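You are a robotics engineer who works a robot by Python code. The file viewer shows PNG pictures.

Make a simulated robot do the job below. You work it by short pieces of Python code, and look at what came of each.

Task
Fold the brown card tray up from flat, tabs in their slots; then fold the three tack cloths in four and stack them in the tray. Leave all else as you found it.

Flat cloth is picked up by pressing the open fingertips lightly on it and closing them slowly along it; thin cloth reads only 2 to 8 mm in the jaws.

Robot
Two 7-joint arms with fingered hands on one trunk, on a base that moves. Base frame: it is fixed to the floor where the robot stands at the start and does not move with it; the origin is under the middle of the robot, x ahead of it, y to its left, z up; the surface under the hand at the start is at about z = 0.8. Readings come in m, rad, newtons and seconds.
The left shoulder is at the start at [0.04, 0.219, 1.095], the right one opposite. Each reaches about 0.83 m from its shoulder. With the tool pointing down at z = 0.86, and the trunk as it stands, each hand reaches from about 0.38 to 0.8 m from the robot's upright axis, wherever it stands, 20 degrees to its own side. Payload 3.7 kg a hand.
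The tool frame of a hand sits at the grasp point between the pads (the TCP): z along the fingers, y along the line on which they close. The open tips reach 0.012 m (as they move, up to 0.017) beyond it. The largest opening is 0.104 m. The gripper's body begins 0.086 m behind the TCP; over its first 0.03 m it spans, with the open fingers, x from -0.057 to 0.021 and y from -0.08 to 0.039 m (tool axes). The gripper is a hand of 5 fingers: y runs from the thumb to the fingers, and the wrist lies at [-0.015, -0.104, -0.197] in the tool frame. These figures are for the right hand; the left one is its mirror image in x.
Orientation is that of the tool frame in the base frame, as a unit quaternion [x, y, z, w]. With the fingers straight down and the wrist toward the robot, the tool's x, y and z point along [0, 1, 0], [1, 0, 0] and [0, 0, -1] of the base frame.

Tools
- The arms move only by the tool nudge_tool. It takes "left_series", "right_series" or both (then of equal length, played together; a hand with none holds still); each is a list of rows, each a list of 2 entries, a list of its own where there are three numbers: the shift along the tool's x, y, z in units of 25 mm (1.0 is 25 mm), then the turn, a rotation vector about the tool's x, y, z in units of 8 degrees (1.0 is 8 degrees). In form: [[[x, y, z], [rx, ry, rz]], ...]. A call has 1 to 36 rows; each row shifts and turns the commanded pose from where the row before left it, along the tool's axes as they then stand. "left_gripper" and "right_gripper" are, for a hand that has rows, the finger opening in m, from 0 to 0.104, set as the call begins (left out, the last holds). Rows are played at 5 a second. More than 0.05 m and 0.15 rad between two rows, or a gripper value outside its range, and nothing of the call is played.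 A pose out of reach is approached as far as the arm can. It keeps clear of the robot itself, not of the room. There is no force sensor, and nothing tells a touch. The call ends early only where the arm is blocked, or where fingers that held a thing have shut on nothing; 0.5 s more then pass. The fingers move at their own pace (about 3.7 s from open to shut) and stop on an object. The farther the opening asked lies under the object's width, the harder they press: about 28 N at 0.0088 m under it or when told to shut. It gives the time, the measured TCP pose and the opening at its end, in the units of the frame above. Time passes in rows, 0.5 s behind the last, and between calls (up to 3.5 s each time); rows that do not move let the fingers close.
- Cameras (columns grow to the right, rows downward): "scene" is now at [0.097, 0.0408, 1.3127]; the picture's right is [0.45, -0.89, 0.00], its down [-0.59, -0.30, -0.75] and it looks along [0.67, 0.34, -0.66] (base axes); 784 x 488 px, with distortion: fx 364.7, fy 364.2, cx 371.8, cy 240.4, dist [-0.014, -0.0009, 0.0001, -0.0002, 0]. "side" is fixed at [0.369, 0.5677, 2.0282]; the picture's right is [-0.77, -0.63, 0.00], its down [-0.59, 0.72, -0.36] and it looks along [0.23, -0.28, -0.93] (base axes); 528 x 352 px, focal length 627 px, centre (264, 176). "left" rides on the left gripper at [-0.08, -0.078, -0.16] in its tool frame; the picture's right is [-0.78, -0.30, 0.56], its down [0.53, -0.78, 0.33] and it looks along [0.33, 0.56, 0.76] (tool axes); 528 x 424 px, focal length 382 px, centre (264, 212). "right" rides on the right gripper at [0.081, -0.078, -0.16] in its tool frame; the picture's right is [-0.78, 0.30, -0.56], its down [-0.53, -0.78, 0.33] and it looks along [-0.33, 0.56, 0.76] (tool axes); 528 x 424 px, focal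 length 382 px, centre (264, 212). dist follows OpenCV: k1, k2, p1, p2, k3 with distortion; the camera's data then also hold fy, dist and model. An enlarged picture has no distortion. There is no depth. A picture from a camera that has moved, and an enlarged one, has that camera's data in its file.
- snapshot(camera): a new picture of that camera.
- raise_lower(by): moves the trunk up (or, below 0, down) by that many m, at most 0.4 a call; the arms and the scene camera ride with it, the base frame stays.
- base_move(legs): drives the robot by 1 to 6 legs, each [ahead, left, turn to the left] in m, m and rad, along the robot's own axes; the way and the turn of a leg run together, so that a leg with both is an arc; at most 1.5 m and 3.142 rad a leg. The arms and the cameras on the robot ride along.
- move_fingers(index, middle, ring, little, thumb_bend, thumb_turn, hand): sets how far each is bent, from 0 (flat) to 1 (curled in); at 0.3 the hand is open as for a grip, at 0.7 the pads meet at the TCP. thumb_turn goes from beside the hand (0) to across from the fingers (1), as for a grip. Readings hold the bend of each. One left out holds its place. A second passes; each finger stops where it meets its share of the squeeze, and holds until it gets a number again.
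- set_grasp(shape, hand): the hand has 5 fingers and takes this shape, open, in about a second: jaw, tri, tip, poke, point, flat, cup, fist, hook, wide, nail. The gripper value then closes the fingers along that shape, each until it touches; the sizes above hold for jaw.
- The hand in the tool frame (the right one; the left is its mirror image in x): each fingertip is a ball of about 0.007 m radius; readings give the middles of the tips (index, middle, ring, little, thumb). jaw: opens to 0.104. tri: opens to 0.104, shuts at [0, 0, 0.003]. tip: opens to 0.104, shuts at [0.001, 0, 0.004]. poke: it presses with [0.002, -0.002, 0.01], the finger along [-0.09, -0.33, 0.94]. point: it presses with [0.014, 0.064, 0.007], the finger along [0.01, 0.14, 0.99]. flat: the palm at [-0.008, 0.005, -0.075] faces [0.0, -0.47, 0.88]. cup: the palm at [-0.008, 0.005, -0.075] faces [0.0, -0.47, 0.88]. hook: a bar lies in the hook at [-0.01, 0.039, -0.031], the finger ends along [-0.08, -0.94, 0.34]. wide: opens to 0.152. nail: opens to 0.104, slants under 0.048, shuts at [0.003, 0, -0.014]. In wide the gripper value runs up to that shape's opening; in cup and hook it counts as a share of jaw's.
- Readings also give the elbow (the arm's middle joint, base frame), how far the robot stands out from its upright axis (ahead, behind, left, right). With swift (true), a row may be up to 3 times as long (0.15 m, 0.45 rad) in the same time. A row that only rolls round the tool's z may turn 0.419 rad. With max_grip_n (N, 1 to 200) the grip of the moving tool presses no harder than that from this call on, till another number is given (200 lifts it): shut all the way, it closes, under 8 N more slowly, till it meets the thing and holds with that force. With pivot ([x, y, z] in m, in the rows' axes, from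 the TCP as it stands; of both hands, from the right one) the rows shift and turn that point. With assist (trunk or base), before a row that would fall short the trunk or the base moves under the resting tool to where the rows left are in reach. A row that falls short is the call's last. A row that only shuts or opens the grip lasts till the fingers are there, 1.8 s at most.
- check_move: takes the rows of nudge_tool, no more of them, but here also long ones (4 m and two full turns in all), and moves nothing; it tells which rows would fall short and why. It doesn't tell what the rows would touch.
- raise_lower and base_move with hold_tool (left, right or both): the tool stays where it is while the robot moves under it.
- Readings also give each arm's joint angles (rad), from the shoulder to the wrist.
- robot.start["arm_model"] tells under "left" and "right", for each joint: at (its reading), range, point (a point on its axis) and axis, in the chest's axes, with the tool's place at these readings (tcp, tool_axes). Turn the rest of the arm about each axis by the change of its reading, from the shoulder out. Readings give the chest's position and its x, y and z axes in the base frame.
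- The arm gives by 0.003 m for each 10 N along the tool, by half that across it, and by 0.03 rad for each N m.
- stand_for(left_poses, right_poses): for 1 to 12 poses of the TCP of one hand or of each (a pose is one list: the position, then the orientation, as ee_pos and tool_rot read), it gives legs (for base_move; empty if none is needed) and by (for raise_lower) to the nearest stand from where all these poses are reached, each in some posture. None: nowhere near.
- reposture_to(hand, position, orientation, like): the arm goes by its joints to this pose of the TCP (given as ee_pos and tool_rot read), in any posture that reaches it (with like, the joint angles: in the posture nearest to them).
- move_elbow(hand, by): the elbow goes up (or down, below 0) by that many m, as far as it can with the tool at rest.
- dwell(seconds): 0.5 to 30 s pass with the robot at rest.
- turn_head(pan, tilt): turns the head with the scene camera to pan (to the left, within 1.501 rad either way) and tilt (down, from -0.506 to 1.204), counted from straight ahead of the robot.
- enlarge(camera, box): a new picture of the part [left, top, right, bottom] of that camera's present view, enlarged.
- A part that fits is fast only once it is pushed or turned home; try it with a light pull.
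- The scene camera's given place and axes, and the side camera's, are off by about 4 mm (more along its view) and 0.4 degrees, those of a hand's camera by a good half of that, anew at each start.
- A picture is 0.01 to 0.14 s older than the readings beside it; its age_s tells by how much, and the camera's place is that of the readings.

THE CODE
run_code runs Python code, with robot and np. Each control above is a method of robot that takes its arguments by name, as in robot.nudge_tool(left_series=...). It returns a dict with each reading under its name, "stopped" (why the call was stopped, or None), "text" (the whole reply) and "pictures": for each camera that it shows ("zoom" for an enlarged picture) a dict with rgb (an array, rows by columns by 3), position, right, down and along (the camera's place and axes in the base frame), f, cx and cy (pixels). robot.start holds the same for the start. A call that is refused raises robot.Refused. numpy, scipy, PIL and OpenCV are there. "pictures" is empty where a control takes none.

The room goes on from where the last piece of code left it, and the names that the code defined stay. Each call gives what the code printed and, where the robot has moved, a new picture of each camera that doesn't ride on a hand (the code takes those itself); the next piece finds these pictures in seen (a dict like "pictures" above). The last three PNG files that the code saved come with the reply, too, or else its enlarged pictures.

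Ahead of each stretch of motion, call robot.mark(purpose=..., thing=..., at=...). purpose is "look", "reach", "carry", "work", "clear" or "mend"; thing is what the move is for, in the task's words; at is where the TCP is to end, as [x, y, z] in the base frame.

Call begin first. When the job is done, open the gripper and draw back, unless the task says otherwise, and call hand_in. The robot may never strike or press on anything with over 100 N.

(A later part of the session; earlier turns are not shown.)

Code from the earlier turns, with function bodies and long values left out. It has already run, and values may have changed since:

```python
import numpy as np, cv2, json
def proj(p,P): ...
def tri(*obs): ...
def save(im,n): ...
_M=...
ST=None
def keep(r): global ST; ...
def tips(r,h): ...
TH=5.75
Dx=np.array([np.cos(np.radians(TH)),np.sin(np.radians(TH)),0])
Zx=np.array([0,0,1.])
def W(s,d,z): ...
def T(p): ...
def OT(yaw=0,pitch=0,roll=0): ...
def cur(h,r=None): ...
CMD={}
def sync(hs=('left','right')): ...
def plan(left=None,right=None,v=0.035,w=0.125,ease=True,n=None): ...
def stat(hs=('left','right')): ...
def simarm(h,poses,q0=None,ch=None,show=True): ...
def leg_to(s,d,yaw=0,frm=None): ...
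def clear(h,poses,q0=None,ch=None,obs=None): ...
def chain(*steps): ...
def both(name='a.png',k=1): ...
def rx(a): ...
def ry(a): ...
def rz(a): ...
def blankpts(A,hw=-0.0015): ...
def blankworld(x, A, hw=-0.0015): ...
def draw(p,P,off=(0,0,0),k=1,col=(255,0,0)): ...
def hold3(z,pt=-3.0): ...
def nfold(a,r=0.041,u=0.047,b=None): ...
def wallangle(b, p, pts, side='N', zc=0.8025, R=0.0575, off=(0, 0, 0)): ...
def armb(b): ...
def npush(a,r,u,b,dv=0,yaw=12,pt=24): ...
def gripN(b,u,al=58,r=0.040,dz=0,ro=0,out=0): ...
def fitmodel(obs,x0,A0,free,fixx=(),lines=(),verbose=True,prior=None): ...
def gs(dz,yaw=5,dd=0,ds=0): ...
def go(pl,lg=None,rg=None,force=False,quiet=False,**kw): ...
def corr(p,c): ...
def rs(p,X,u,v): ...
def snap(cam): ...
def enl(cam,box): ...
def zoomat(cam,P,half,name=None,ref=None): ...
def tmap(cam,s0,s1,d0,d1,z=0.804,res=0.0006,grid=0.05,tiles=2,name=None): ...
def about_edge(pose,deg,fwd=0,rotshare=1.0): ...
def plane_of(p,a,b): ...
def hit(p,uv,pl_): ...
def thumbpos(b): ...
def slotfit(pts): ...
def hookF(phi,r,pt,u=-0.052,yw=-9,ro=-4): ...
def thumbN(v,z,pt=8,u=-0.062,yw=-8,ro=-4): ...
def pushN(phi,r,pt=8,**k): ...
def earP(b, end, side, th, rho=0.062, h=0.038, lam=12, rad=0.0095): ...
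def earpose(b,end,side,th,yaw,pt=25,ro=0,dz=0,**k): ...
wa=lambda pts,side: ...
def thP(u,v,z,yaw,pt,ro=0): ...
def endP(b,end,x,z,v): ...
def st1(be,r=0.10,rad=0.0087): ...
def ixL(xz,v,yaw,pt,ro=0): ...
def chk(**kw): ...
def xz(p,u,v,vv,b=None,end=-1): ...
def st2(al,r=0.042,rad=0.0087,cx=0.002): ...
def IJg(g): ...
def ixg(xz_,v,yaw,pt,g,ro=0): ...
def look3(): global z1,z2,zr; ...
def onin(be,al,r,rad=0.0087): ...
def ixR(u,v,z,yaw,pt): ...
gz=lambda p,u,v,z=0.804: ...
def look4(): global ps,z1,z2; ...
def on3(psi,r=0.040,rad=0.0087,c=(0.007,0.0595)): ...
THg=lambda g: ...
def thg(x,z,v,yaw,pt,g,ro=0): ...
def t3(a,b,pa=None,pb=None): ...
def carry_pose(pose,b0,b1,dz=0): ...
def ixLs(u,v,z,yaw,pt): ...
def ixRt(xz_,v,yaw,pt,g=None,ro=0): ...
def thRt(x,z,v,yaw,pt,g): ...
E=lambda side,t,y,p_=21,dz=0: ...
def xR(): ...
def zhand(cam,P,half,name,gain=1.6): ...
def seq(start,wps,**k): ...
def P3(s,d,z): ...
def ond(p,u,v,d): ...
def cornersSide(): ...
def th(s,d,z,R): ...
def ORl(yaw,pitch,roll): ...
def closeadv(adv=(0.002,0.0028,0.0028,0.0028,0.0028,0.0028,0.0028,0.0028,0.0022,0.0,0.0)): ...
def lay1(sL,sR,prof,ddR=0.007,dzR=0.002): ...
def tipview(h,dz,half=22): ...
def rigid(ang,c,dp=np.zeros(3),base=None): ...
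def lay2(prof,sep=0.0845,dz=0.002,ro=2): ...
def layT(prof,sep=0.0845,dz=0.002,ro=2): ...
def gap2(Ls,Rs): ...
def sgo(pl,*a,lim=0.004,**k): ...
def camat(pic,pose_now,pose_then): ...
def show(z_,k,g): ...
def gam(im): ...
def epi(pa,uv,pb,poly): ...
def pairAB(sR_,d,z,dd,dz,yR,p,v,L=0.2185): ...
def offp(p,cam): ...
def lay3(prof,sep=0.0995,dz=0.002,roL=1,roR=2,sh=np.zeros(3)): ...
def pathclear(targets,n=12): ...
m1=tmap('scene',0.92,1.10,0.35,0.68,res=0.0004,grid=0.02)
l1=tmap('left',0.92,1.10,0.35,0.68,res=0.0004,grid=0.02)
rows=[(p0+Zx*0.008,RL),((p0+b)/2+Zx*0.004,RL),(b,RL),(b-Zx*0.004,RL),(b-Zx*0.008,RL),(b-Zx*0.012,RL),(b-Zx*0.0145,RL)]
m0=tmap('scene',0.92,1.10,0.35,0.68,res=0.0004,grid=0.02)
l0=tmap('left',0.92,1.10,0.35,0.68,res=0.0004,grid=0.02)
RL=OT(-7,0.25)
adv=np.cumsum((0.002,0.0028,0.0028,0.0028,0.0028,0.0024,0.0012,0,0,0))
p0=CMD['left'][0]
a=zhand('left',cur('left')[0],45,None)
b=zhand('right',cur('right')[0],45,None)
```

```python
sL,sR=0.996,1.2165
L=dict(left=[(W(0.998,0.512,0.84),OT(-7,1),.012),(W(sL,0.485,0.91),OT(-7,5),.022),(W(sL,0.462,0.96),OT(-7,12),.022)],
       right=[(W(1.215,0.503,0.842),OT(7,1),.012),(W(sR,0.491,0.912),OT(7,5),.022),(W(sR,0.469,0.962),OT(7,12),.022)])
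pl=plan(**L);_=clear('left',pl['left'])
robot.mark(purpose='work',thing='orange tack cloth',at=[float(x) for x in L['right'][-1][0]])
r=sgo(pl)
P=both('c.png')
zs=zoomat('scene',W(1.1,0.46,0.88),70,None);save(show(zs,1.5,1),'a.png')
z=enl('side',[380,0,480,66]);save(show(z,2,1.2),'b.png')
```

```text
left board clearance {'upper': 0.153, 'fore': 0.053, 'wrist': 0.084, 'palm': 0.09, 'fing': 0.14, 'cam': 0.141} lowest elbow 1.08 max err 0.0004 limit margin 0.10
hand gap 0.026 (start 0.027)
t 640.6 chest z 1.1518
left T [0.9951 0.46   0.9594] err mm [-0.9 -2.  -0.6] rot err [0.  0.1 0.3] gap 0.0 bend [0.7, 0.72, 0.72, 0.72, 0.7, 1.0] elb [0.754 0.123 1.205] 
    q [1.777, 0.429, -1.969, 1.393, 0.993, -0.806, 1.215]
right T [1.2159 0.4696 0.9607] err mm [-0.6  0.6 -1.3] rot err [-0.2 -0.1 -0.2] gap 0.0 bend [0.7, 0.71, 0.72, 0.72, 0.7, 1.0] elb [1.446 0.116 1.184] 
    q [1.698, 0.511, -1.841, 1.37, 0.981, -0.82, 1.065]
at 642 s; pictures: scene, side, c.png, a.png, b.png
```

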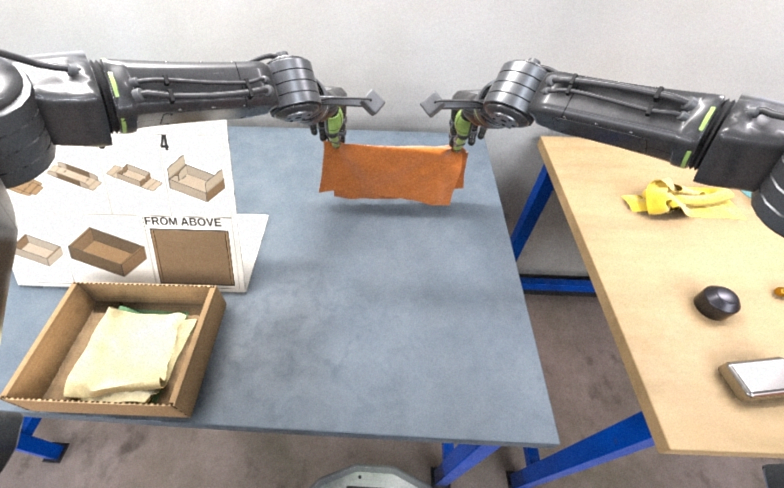

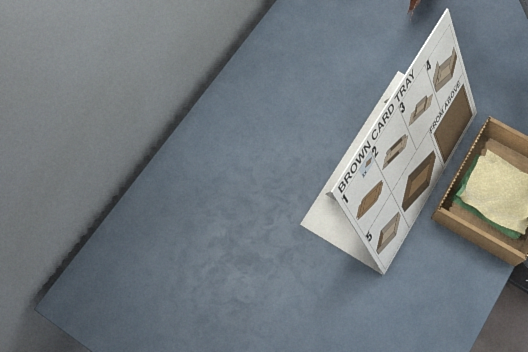

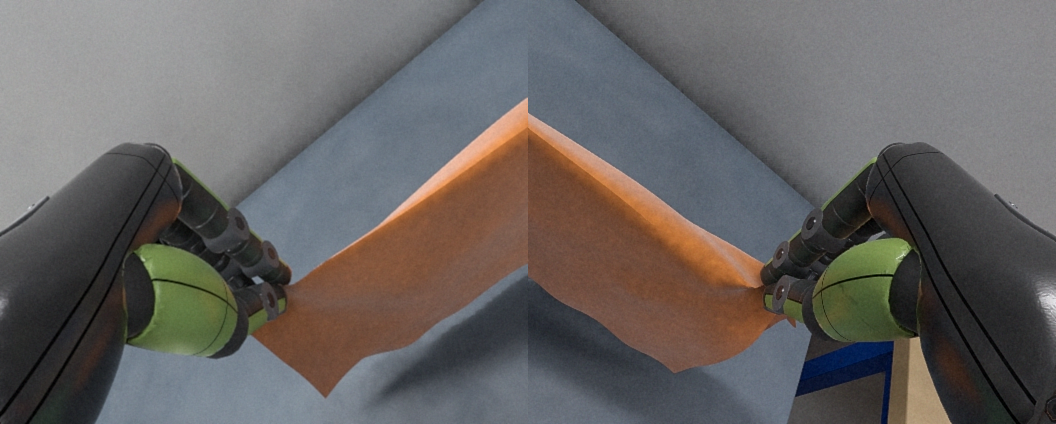

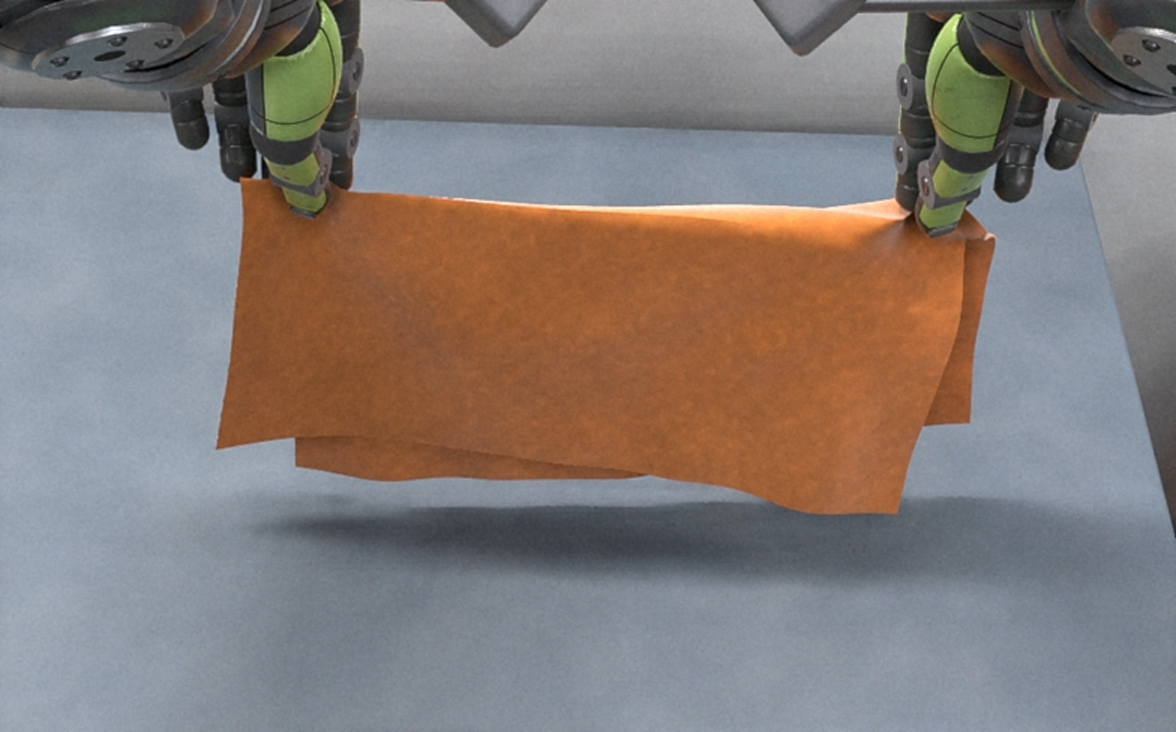

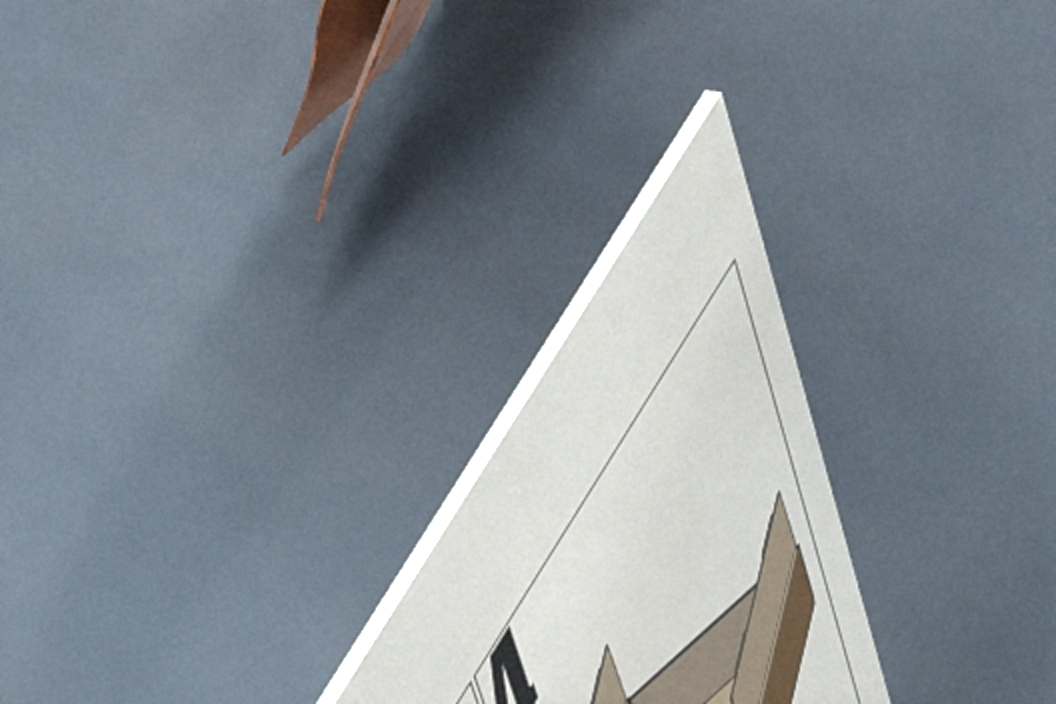

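```python
zz=offp(z,'side');Pr=offp(P['right'],'right')
X,e=tri((zz,319/2,221/2),(zs,217/1.5,449/1.5),(P['left'],326,398));print('near-left',T(X).round(3),e)
X,e=tri((zz,283/2,155/2),(zs,296/1.5,466/1.5));print('far-left',T(X).round(3),e)
X,e=tri((Pr,674-528,373),(zs,898/1.5,514/1.5));print('near-right',T(X).round(3),e)
for d in (0.47,0.48,0.49):print('far-right',ond(zs,970/1.5,423/1.5,d).round(3))
print(ond(zs,242/1.5,178/1.5,0.467),ond(zs,993/1.5,238/1.5,0.467))
```

```text
near-left [0.949 0.45  0.839] [0.003, 0.0018, 0.004]
far-left [0.979 0.472 0.812] [0.0007, 0.0007]
near-right [1.232 0.464 0.803] [0.001, 0.001]
far-right [1.255 0.47  0.85 ]
far-right [1.258 0.48  0.841]
far-right [1.261 0.49  0.832]
[0.97  0.467 0.958] [1.2448 0.467  0.942 ]
at 642 s; pictures: none, as the robot has not moved
```

```python
print(pathclear([(1.10,-0.411)]))
robot.mark(purpose='carry',thing='orange tack cloth',at=[float(x) for x in W(1.23,0.267,0.96)])
keep(robot.base_move(legs=[leg_to(1.10,-0.411,0)]));print(ST['stopped']);sync();stat()
x,y,hd=ST['robot x, y, heading'];print(T(np.array([x,y,0])),np.degrees(hd)-TH)
sL=T(CMD['left'][0])[0];sR=sL+0.2205
L=lay1(sL,sR,[(0.232,0.925,24,.02),(0.17,0.89,30,.02),(0.118,0.859,30,.018),(0.08,0.835,30,.015),(0.062,0.823,30,.012)])
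robot.mark(purpose='work',thing='orange tack cloth',at=[float(x) for x in L['right'][-1][0]])
r=sgo(plan(**L))
tmap('scene',0.9,1.32,0.0,0.27,res=0.0004,name='b.png',grid=0.02)
P=both('c.png')
tmap('side',0.92,1.12,0.12,0.27,res=0.0003,name='a.png',grid=0.02)
```

```text
{'leftupper': 0.222, 'leftfore': 0.1, 'leftwrist': 0.09, 'leftpalm': 0.089, 'leftfing': 0.107, 'leftcam': 0.149, 'rightupper': 0.602, 'rightfore': 0.371, 'rightwrist': 0.361, 'rightpalm': 0.359, 'rightfing': 0.359, 'rightcam': 0.287}
None
t 643.9 chest z 1.1519
left T [1.005  0.2578 0.9595] err mm [0. 0. 0.] rot err [0. 0. 0.] gap 0.0 bend [0.7, 0.72, 0.72, 0.72, 0.7, 1.0] elb [ 0.767 -0.081  1.205] 
    q [1.777, 0.428, -1.969, 1.391, 0.995, -0.806, 1.213]
right T [1.2252 0.269  0.9614] err mm [0. 0. 0.] rot err [0. 0. 0.] gap 0.0 bend [0.7, 0.71, 0.72, 0.72, 0.7, 1.0] elb [ 1.459 -0.083  1.184] 
    q [1.698, 0.511, -1.841, 1.368, 0.984, -0.82, 1.063]
[ 1.1024 -0.4069  0.    ] 0.3233526283867256
hand gap 0.036 (start 0.034)
t 647.8 chest z 1.1516
left T [1.0049 0.0623 0.8228] err mm [-0.1  0.3 -0.2] rot err [-0.3  0.2 -0.2] gap 0.0 bend [0.7, 0.72, 0.72, 0.72, 0.7, 1.0] elb [ 0.702 -0.123  1.072] 
    q [1.295, 0.658, -2.072, 2.122, -0.229, -1.361, 1.944]
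right T [1.2263 0.0692 0.8242] err mm [ 0.8  0.2 -0.8] rot err [ 0.1 -0.1 -0. ] gap 0.0 bend [0.7, 0.71, 0.72, 0.72, 0.7, 1.0] elb [ 1.534 -0.152  1.054] 
    q [1.169, 0.796, -1.918, 2.135, -0.284, -1.272, 1.833]
at 648 s; pictures: scene, side, b.png, c.png, a.png
```

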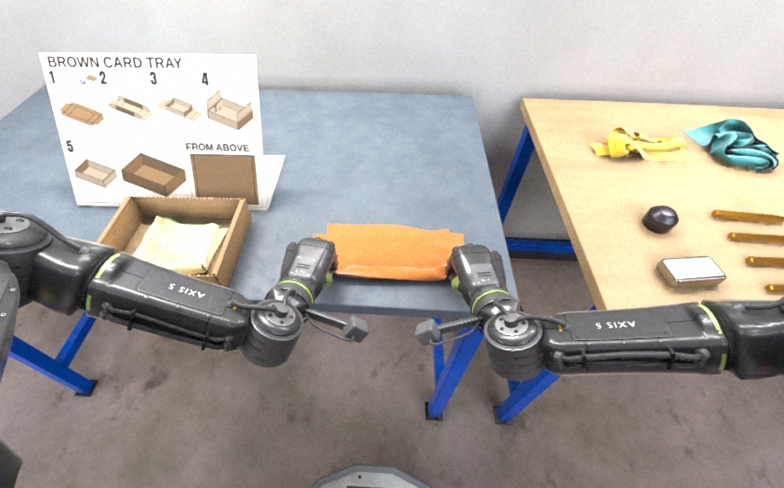

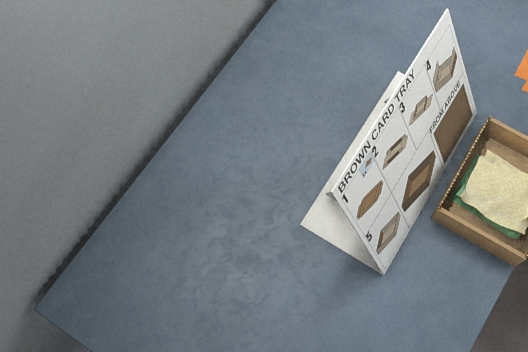

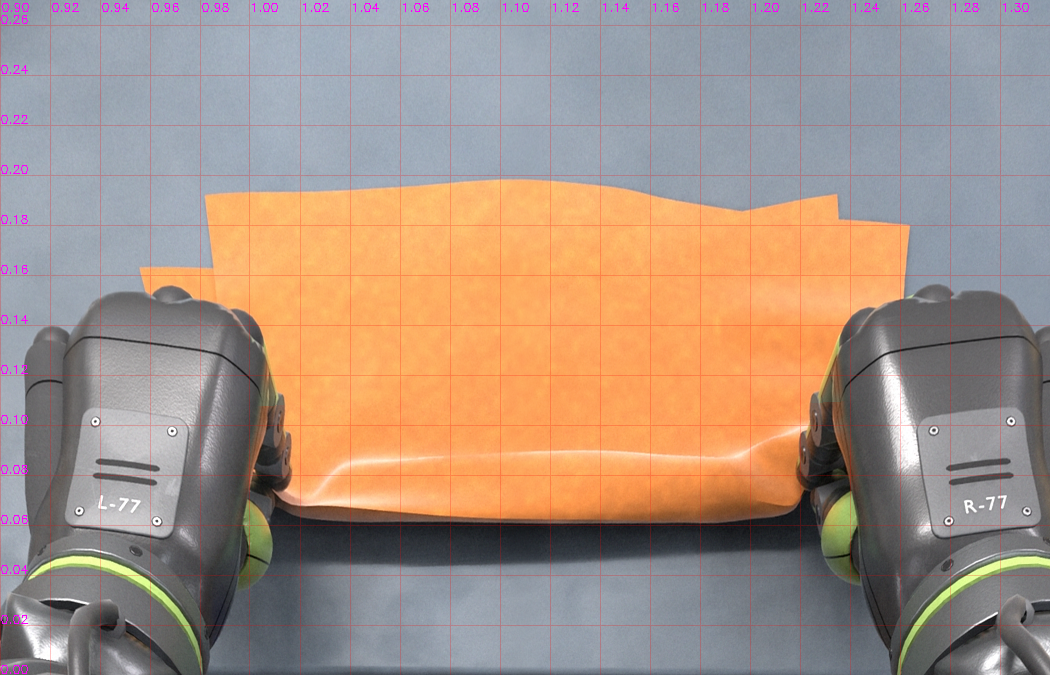

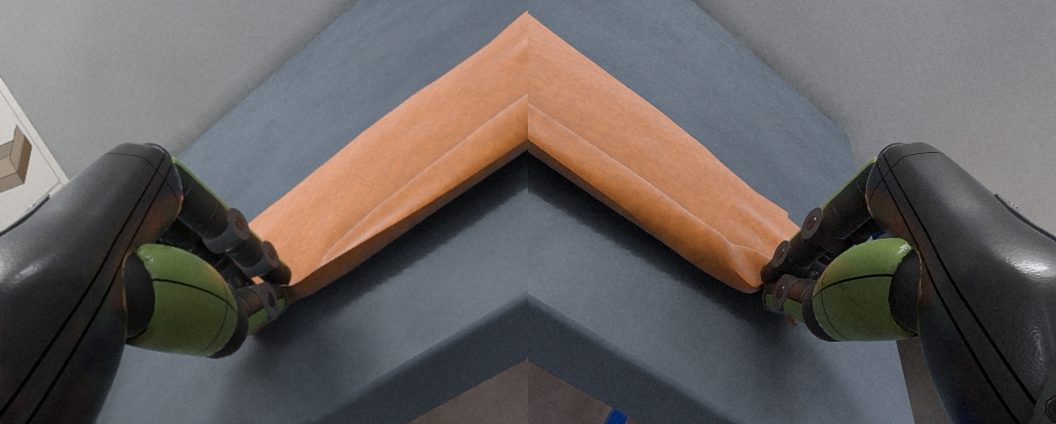

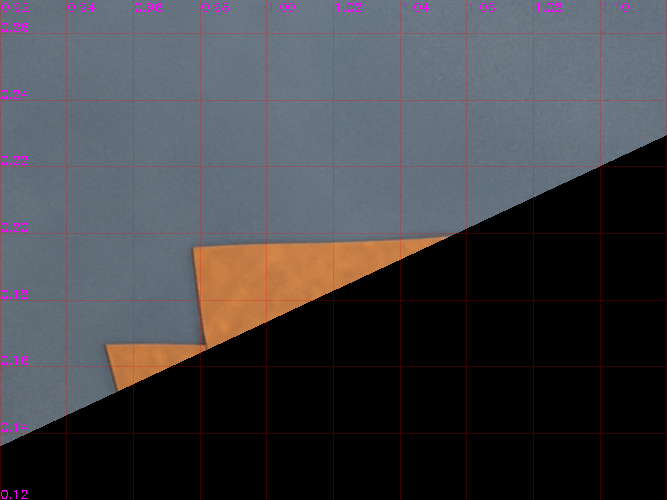

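```python
RL=OT(-90,0.5,2);RR=OT(0,0.9)
pl=chain(dict(wait=4),
 dict(left=[(W(1.004,0.058,0.845),OT(-7,24),.012),(W(1.0,0.085,0.88),OT(-30,12),.025),(W(1.01,0.15,0.878),OT(-72,3,1),.025),(W(1.017,0.1745,0.852),RL,.02)],
      right=[(W(1.227,0.065,0.847),OT(7,24),.012),(W(1.232,0.085,0.878),OT(5,13),.025),(W(1.24,0.13,0.877),OT(2,4),.025),(W(1.244,0.148,0.854),RR,.02)]))
print(len(pl['left']));_=clear('left',pl['left'])
robot.mark(purpose='mend',thing='orange tack cloth',at=[float(x) for x in W(1.244,0.148,0.81)])
pa={h:pl[h][:7] for h in pl};pb={h:pl[h][7:] for h in pl}
r=sgo(pl,lg=0.03,rg=0.03)
tmap('scene',0.9,1.32,0.0,0.27,res=0.0004,name='b.png',grid=0.02)
a=tmap('left',0.93,1.13,0.10,0.23,res=0.0003,grid=0.02);b=tmap('right',1.13,1.33,0.07,0.20,res=0.0003,grid=0.02);n=min(len(a),len(b));save(np.hstack([a[:n],b[:n]]),'a.png')
P=both('c.png')
```

```text
19
left board clearance {'upper': 0.369, 'fore': 0.125, 'wrist': 0.124, 'palm': 0.128, 'fing': 0.169, 'cam': 0.17} lowest elbow 1.07 max err 0.0313 limit margin 0.02
hand gap 0.045 (start 0.045)
t 654.3 chest z 1.1525
left T [1.0163 0.1741 0.8526] err mm [-0.7 -0.4  0.6] rot err [-0.2  0.1 -0.1] gap 0.0325 bend [0.59, 0.59, 0.59, 0.58, 0.57, 1.0] elb [ 0.788 -0.087  1.045] 
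    q [1.175, 0.353, -1.073, 0.951, 1.646, -1.302, -1.164]
right T [1.244  0.1473 0.8543] err mm [ 0.  -0.7  0.3] rot err [-0.1  0.   0.1] gap 0.0298 bend [0.58, 0.58, 0.58, 0.59, 0.58, 1.0] elb [ 1.503 -0.108  1.127] 
    q [1.485, 0.674, -1.785, 1.749, 0.784, -1.087, 1.353]
at 654 s; pictures: scene, side, b.png, a.png, c.png
```

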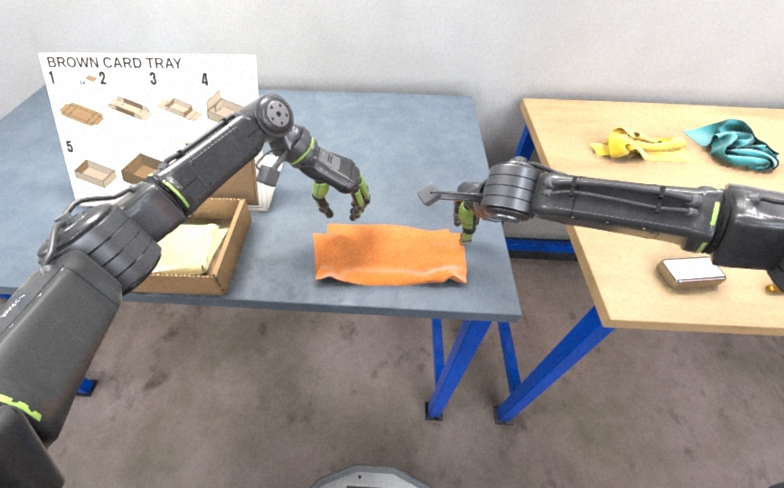

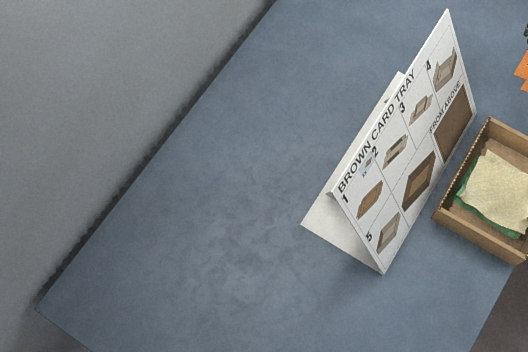

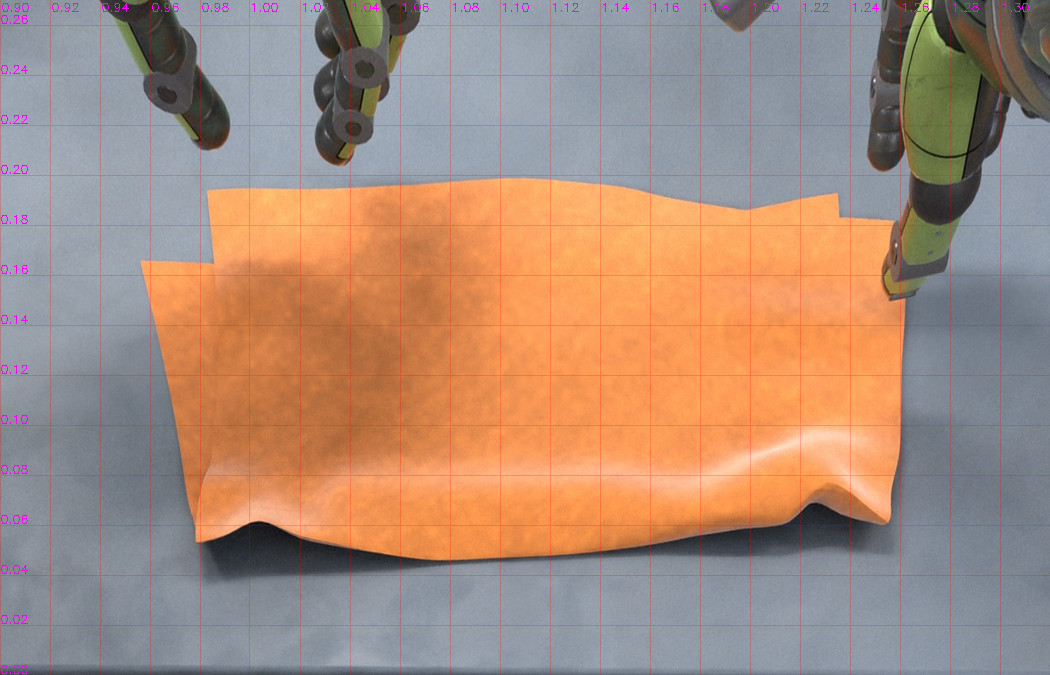

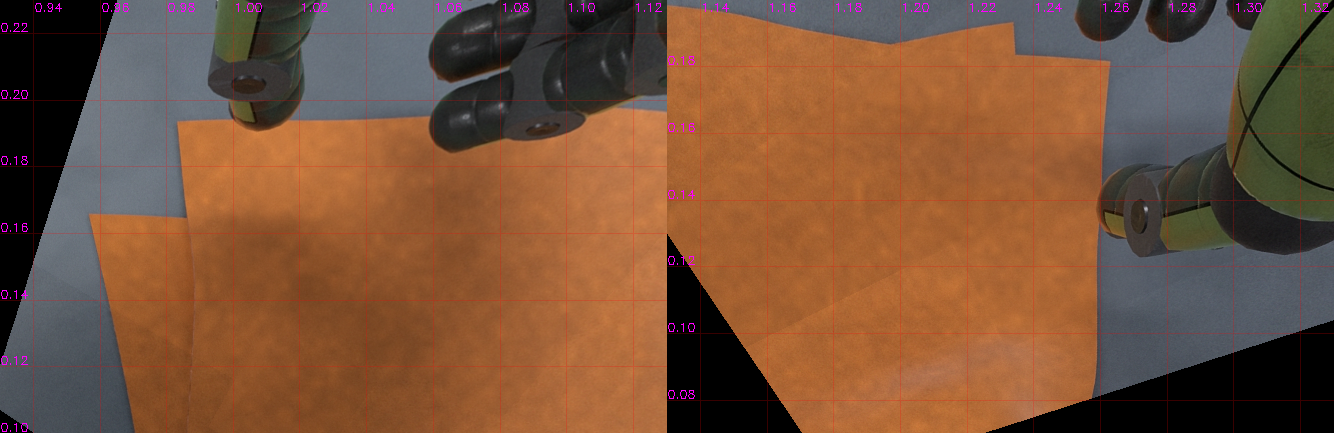

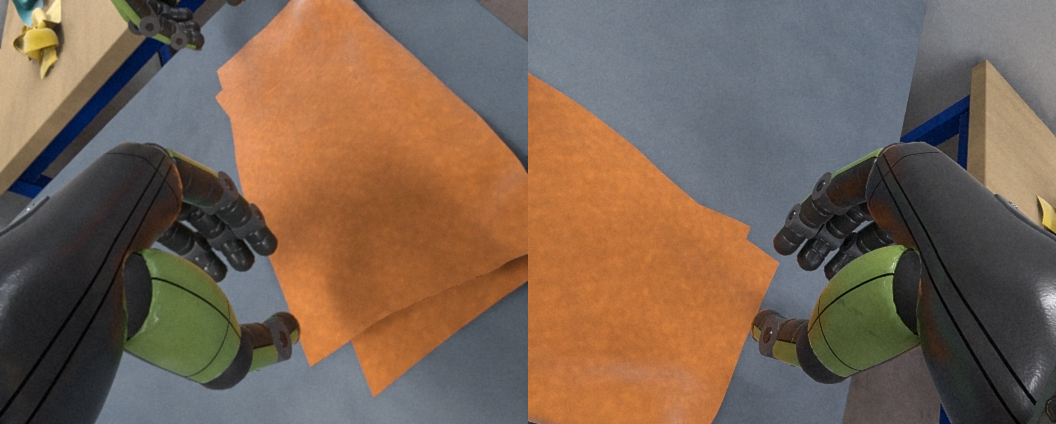

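```python
save(np.hstack([tipview('left',0),tipview('right',0)]),'a.png')
print(_M['left']['rng'].round(2).tolist())
def tipoff(h,cam):
    z=zhand(cam,cur(h)[0],70,None);im=np.ascontiguousarray(show(z,1,1.4));t=tips(ST,h)
    for i in (0,1,4):
        u,v=proj(z,t[i])[0];dist=(t[i]-z['position'])@z['along'];cv2.circle(im,(int(u),int(v)),int(0.007*z['f']/dist),(255,0,0),1)
    return im
save(np.hstack([tipoff('left','left'),tipoff('right','right')]),'b.png')
pl=plan(left=[(W(1.018,0.174,0.81),RL),(W(1.018,0.15,0.87),RL),(W(1.01,0.07,0.925),OT(-86,0.5,0)),(W(1.0,0.12,0.88),OT(-82,0.5,0)),(W(0.995,0.15,0.82),OT(-82,0.5,0))],
 right=[(W(1.246,0.15,0.812),RR),(W(1.243,0.13,0.87),RR),(W(1.235,0.06,0.915),OT(4,10)),(W(1.225,0.12,0.875),OT(8,10)),(W(1.22,0.16,0.822),OT(8,5))])
print(chk(**pl),gap2(pl['left'],pl['right']));_=simarm('left',pl['left'])
```

```text
left px per mm 5.617736946064036
right px per mm 5.946262367112185
[[-1.15, 2.97], [-0.4, 2.57], [-2.57, 2.57], [0.03, 2.51], [-2.86, 2.86], [-2.01, 2.01], [-3.0, 3.0]]
every row is in reach 0.1259670603402241
left 0 err 0.0000 q [ 1.15  0.34 -1.08  0.91  1.64 -1.28 -1.2 ] elb [ 0.8  -0.09  1.04] wr [0.91 0.18 1.03] reach 0.565
left 2 err 0.0000 q [ 1.14  0.38 -1.08  1.02  1.63 -1.27 -1.14] elb [ 0.78 -0.09  1.04] wr [0.91 0.17 1.04] reach 0.552
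left 5 err 0.0000 q [ 1.14  0.64 -1.05  1.61  1.64 -1.31 -0.7 ] elb [ 0.71 -0.13  1.05] wr [0.9  0.08 1.12] reach 0.453
left 7 err 0.0000 q [ 1.12  0.6  -1.06  1.44  1.61 -1.26 -0.77] elb [ 0.72 -0.12  1.04] wr [0.89 0.11 1.09] reach 0.485
left 10 err 0.0000 q [ 1.07  0.48 -1.08  1.13  1.61 -1.19 -1.  ] elb [ 0.75 -0.11  1.02] wr [0.89 0.15 1.02] reach 0.536
at 654 s; pictures: scene, side, a.png, b.png
```

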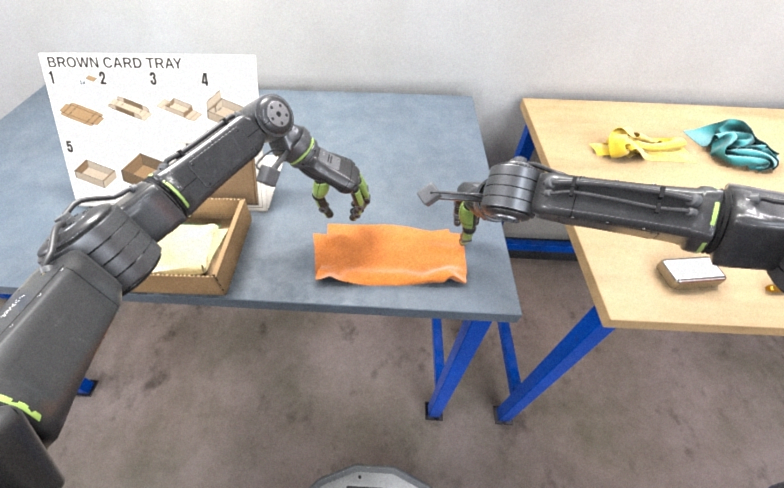

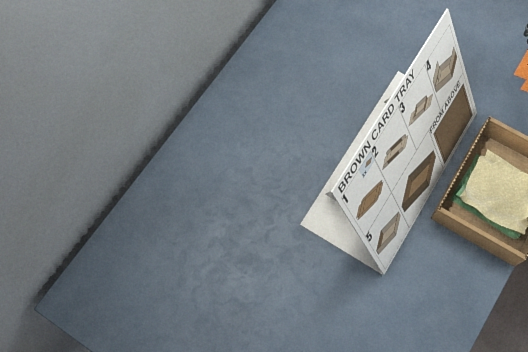

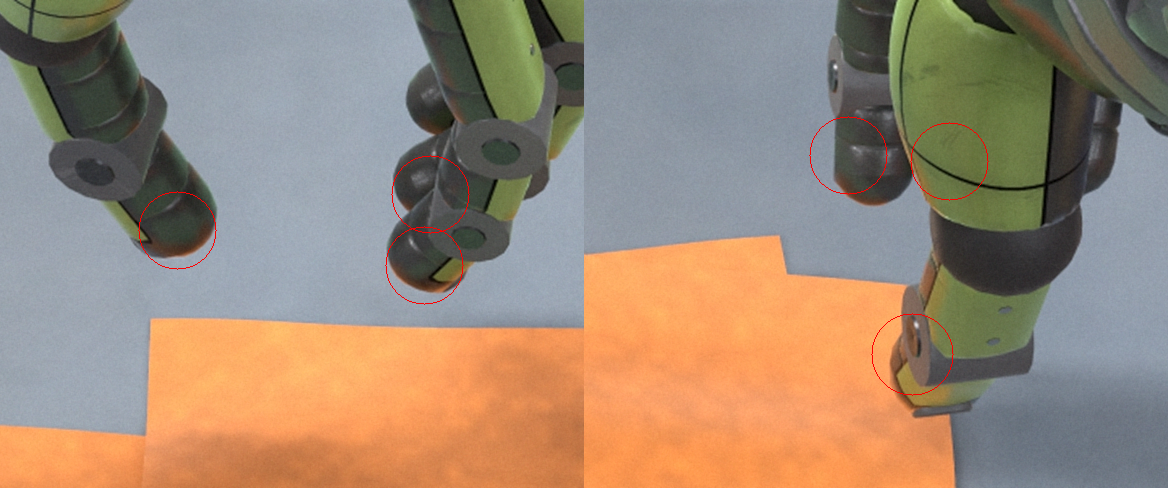

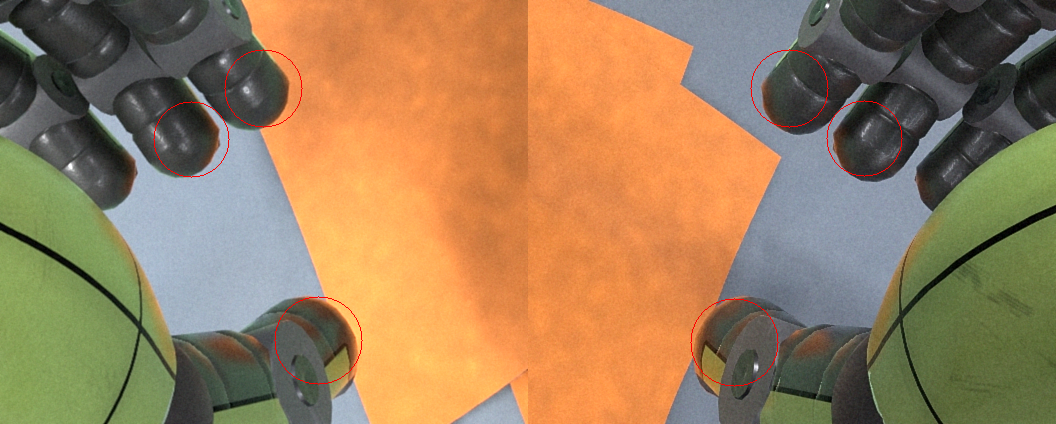

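```python
RL=OT(-90,0.1,1.5);RR=OT(4,0.8,0)
pl=plan(left=[(W(1.020,0.176,0.826),RL,.01),(W(1.020,0.176,0.8078),RL,.005)],right=[(W(1.2463,0.1495,0.828),RR,.01),(W(1.2463,0.1495,0.8098),RR,.005)])
r=sgo(pl,lg=0.038,rg=0.038)
a=tmap('left',0.93,1.13,0.10,0.23,res=0.0003,grid=0.02);b=tmap('right',1.13,1.33,0.07,0.20,res=0.0003,grid=0.02);n=min(len(a),len(b));save(np.hstack([a[:n],b[:n]]),'a.png')
tmap('scene',0.9,1.32,0.0,0.27,res=0.0004,name='b.png',grid=0.02)
for h in ('left','right'):print([T(x).round(4) for x in tips(ST,h)])
```

```text
hand gap 0.127 (start 0.130)
t 656.4 chest z 1.1512
left T [1.0216 0.1762 0.8131] err mm [1.6 0.2 5.3] rot err [-0.5 -0.4 -0. ] gap 0.0385 bend [0.57, 0.56, 0.56, 0.56, 0.54, 1.0] elb [ 0.806 -0.088  1.029] 
    q [1.133, 0.295, -1.07, 0.838, 1.632, -1.26, -1.251]
right T [1.2471 0.1497 0.8139] err mm [0.8 0.2 4.1] rot err [ 0.  -0.3  0.1] gap 0.0371 bend [0.55, 0.55, 0.55, 0.56, 0.56, 1.0] elb [ 1.501 -0.109  1.108] 
    q [1.424, 0.665, -1.829, 1.681, 0.724, -0.96, 1.318]
[array([1.0467, 0.1706, 0.8088]), array([1.0473, 0.1875, 0.8098]), array([1.0477, 0.2032, 0.8138]), array([1.0495, 0.2185, 0.8269]), array([0.9954, 0.1762, 0.8092])]
[array([1.2396, 0.1753, 0.811 ]), array([1.2556, 0.1761, 0.8102]), array([1.2732, 0.1776, 0.8148]), array([1.2876, 0.1802, 0.8267]), array([1.2507, 0.1234, 0.8103])]
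at 656 s; pictures: scene, side, a.png, b.png
```

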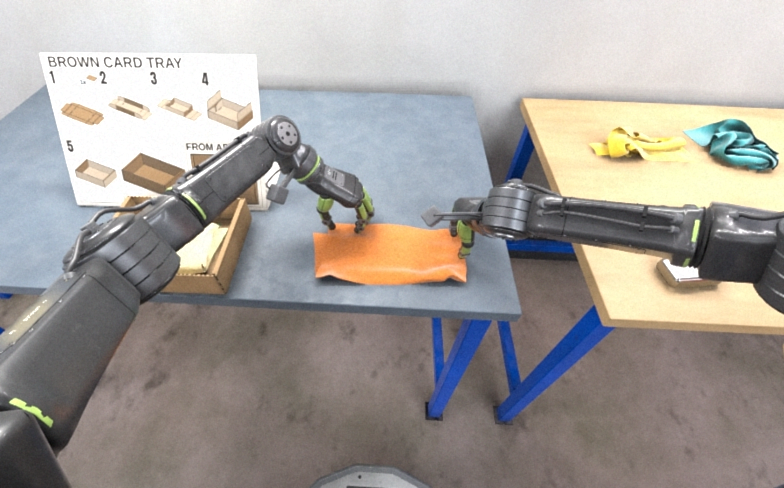

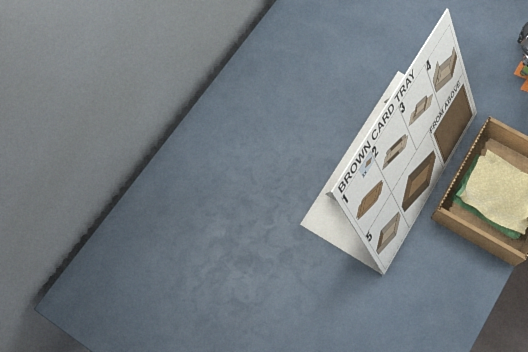

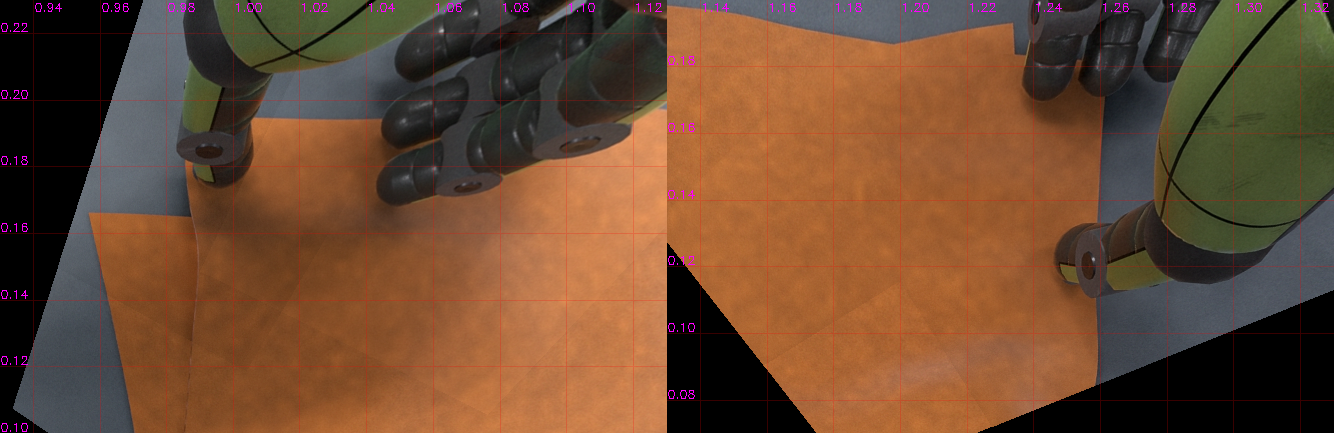

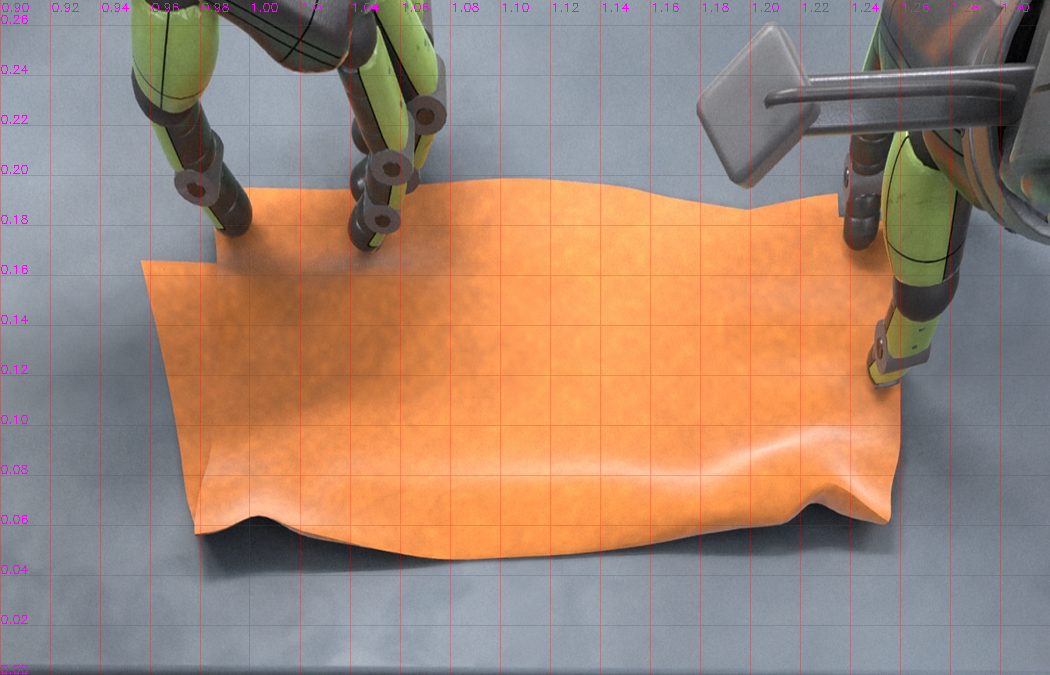

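```python
adv=np.cumsum((0.002,)+(0.0028,)*6+(0.0012,0,0))
pl={}
for h,dz in (('left',0.001),('right',0.0003)):
    p,R=CMD[h];y=R[:,1].copy();y[2]=0;y/=np.linalg.norm(y);pl[h]=[(p+y*x+Zx*dz,R) for x in adv]
robot.mark(purpose='mend',thing='orange tack cloth',at=[float(x) for x in pl['right'][-1][0]])
r=sgo(pl,lg=0,rg=0)
tmap('scene',0.9,1.32,0.0,0.27,res=0.0004,name='b.png',grid=0.02)
a=zhand('left',cur('left')[0],70,None);b=zhand('right',cur('right')[0],70,None)
save(np.hstack([show(a,1,1.3),show(b,1,1.3)]),'a.png')
P=both('c.png')
```

```text
hand gap 0.106 (start 0.127)
t 658.9 chest z 1.1512
left T [1.0402 0.1769 0.8137] err mm [0.2 0.9 4.9] rot err [ 0.  -0.3 -0. ] gap 0.0 bend [0.7, 0.71, 0.72, 0.72, 0.7, 1.0] elb [ 0.817 -0.084  1.034] 
    q [1.155, 0.262, -1.122, 0.826, 1.646, -1.232, -1.222]
right T [1.2439 0.1696 0.8139] err mm [-1.1  0.2  3.8] rot err [ 0.  -0.3  0.2] gap 0.0 bend [0.7, 0.7, 0.72, 0.72, 0.7, 1.0] elb [ 1.49  -0.102  1.107] 
    q [1.422, 0.627, -1.819, 1.592, 0.764, -0.927, 1.265]
at 659 s; pictures: scene, side, b.png, a.png, c.png
```

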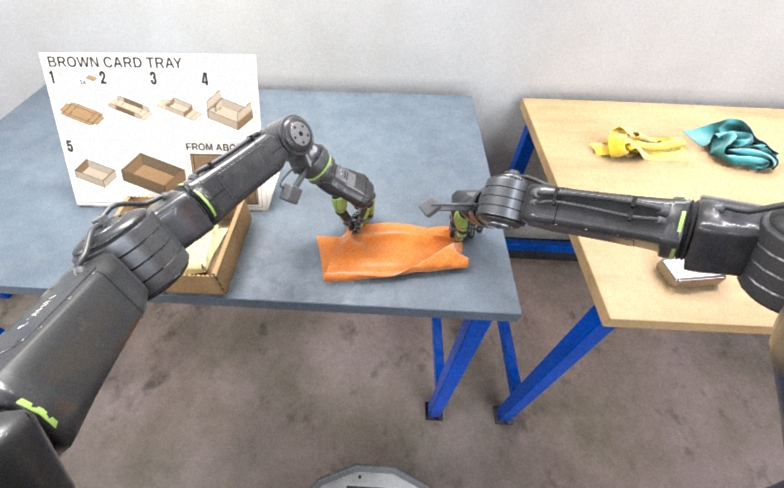

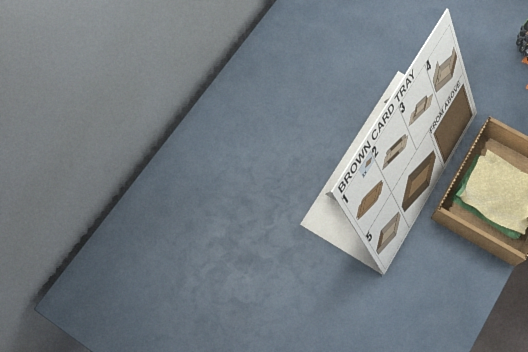

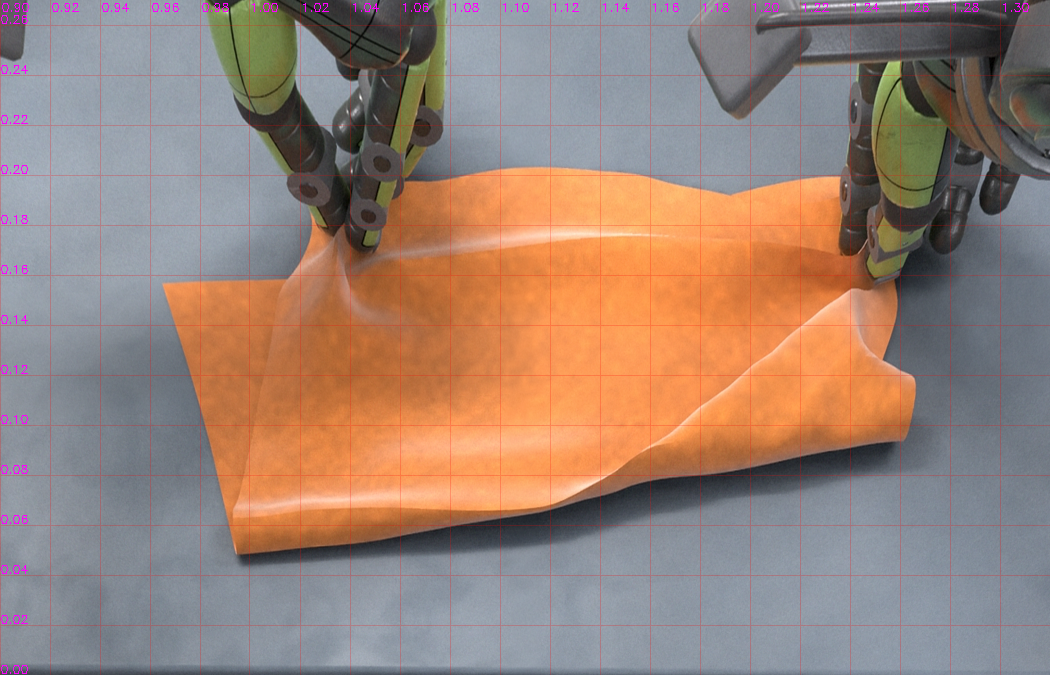

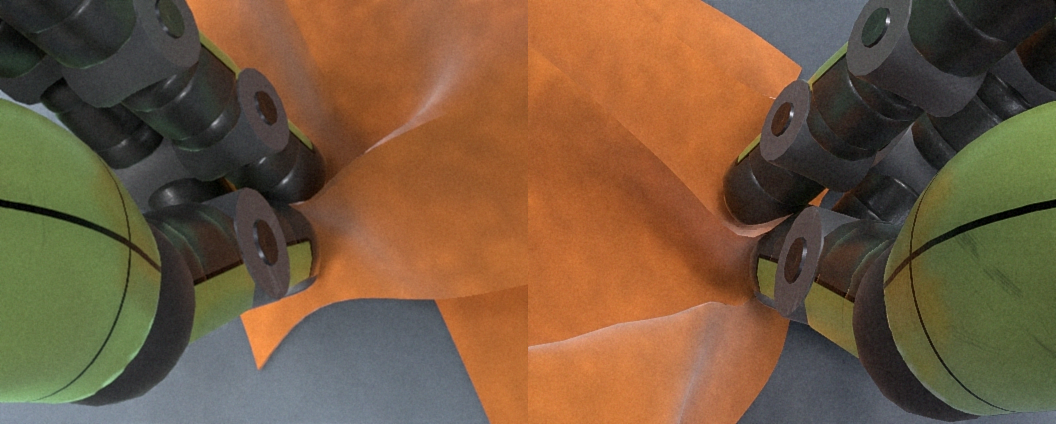

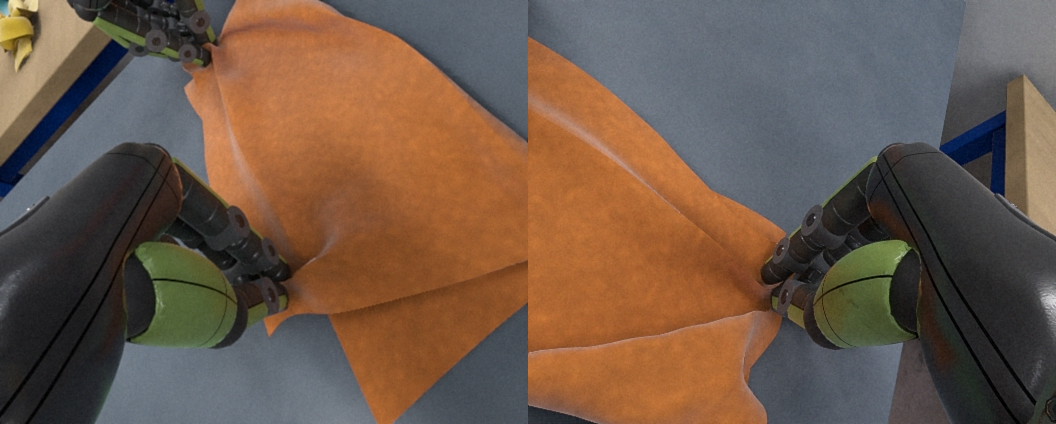

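```python
pl=plan(left=[(W(1.040,0.172,0.832),OT(-90,0.1,1.5),.012),(W(1.04,0.148,0.868),OT(-87,0.1,1),.018),(W(1.041,0.10,0.905),OT(-84,0.1,0),.02),(W(1.043,0.045,0.928),OT(-82,0.1,0),.018)],
        right=[(W(1.244,0.167,0.828),OT(4,0.8),.009),(W(1.242,0.15,0.853),OT(5,2),.0135),(W(1.24,0.115,0.88),OT(7,4),.0145),(W(1.238,0.072,0.897),OT(8,5),.014)])
print([round(float(np.linalg.norm(a[0]-b[0])),3) for a,b in zip(pl['left'],pl['right'])])
robot.mark(purpose='mend',thing='orange tack cloth',at=[float(x) for x in pl['right'][-1][0]])
r=sgo(pl)
tmap('scene',0.9,1.32,-0.02,0.27,res=0.0004,name='b.png',grid=0.02)
tmap('side',0.92,1.12,0.12,0.27,res=0.0003,name='a.png',grid=0.02)
P=both('c.png')
```

```text
[0.205, 0.204, 0.204, 0.203, 0.202, 0.202, 0.201, 0.201, 0.201, 0.2, 0.2, 0.199]
hand gap 0.090 (start 0.106)
t 662.4 chest z 1.1517
left T [1.0426 0.0446 0.9278] err mm [-0.4 -0.4 -0.2] rot err [ 0.2  0.3 -0.2] gap 0.0 bend [0.69, 0.71, 0.72, 0.72, 0.7, 1.0] elb [ 0.708 -0.125  1.055] 
    q [1.162, 0.637, -1.101, 1.765, 1.552, -1.25, -0.436]
right T [1.238  0.0722 0.8977] err mm [-0.   0.2  0.7] rot err [-0.1 -0.2  0.1] gap 0.0 bend [0.7, 0.7, 0.72, 0.72, 0.7, 1.0] elb [ 1.543 -0.14   1.142] 
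    q [1.543, 0.838, -1.778, 2.135, 0.691, -1.175, 1.398]
at 663 s; pictures: scene, side, b.png, a.png, c.png
```

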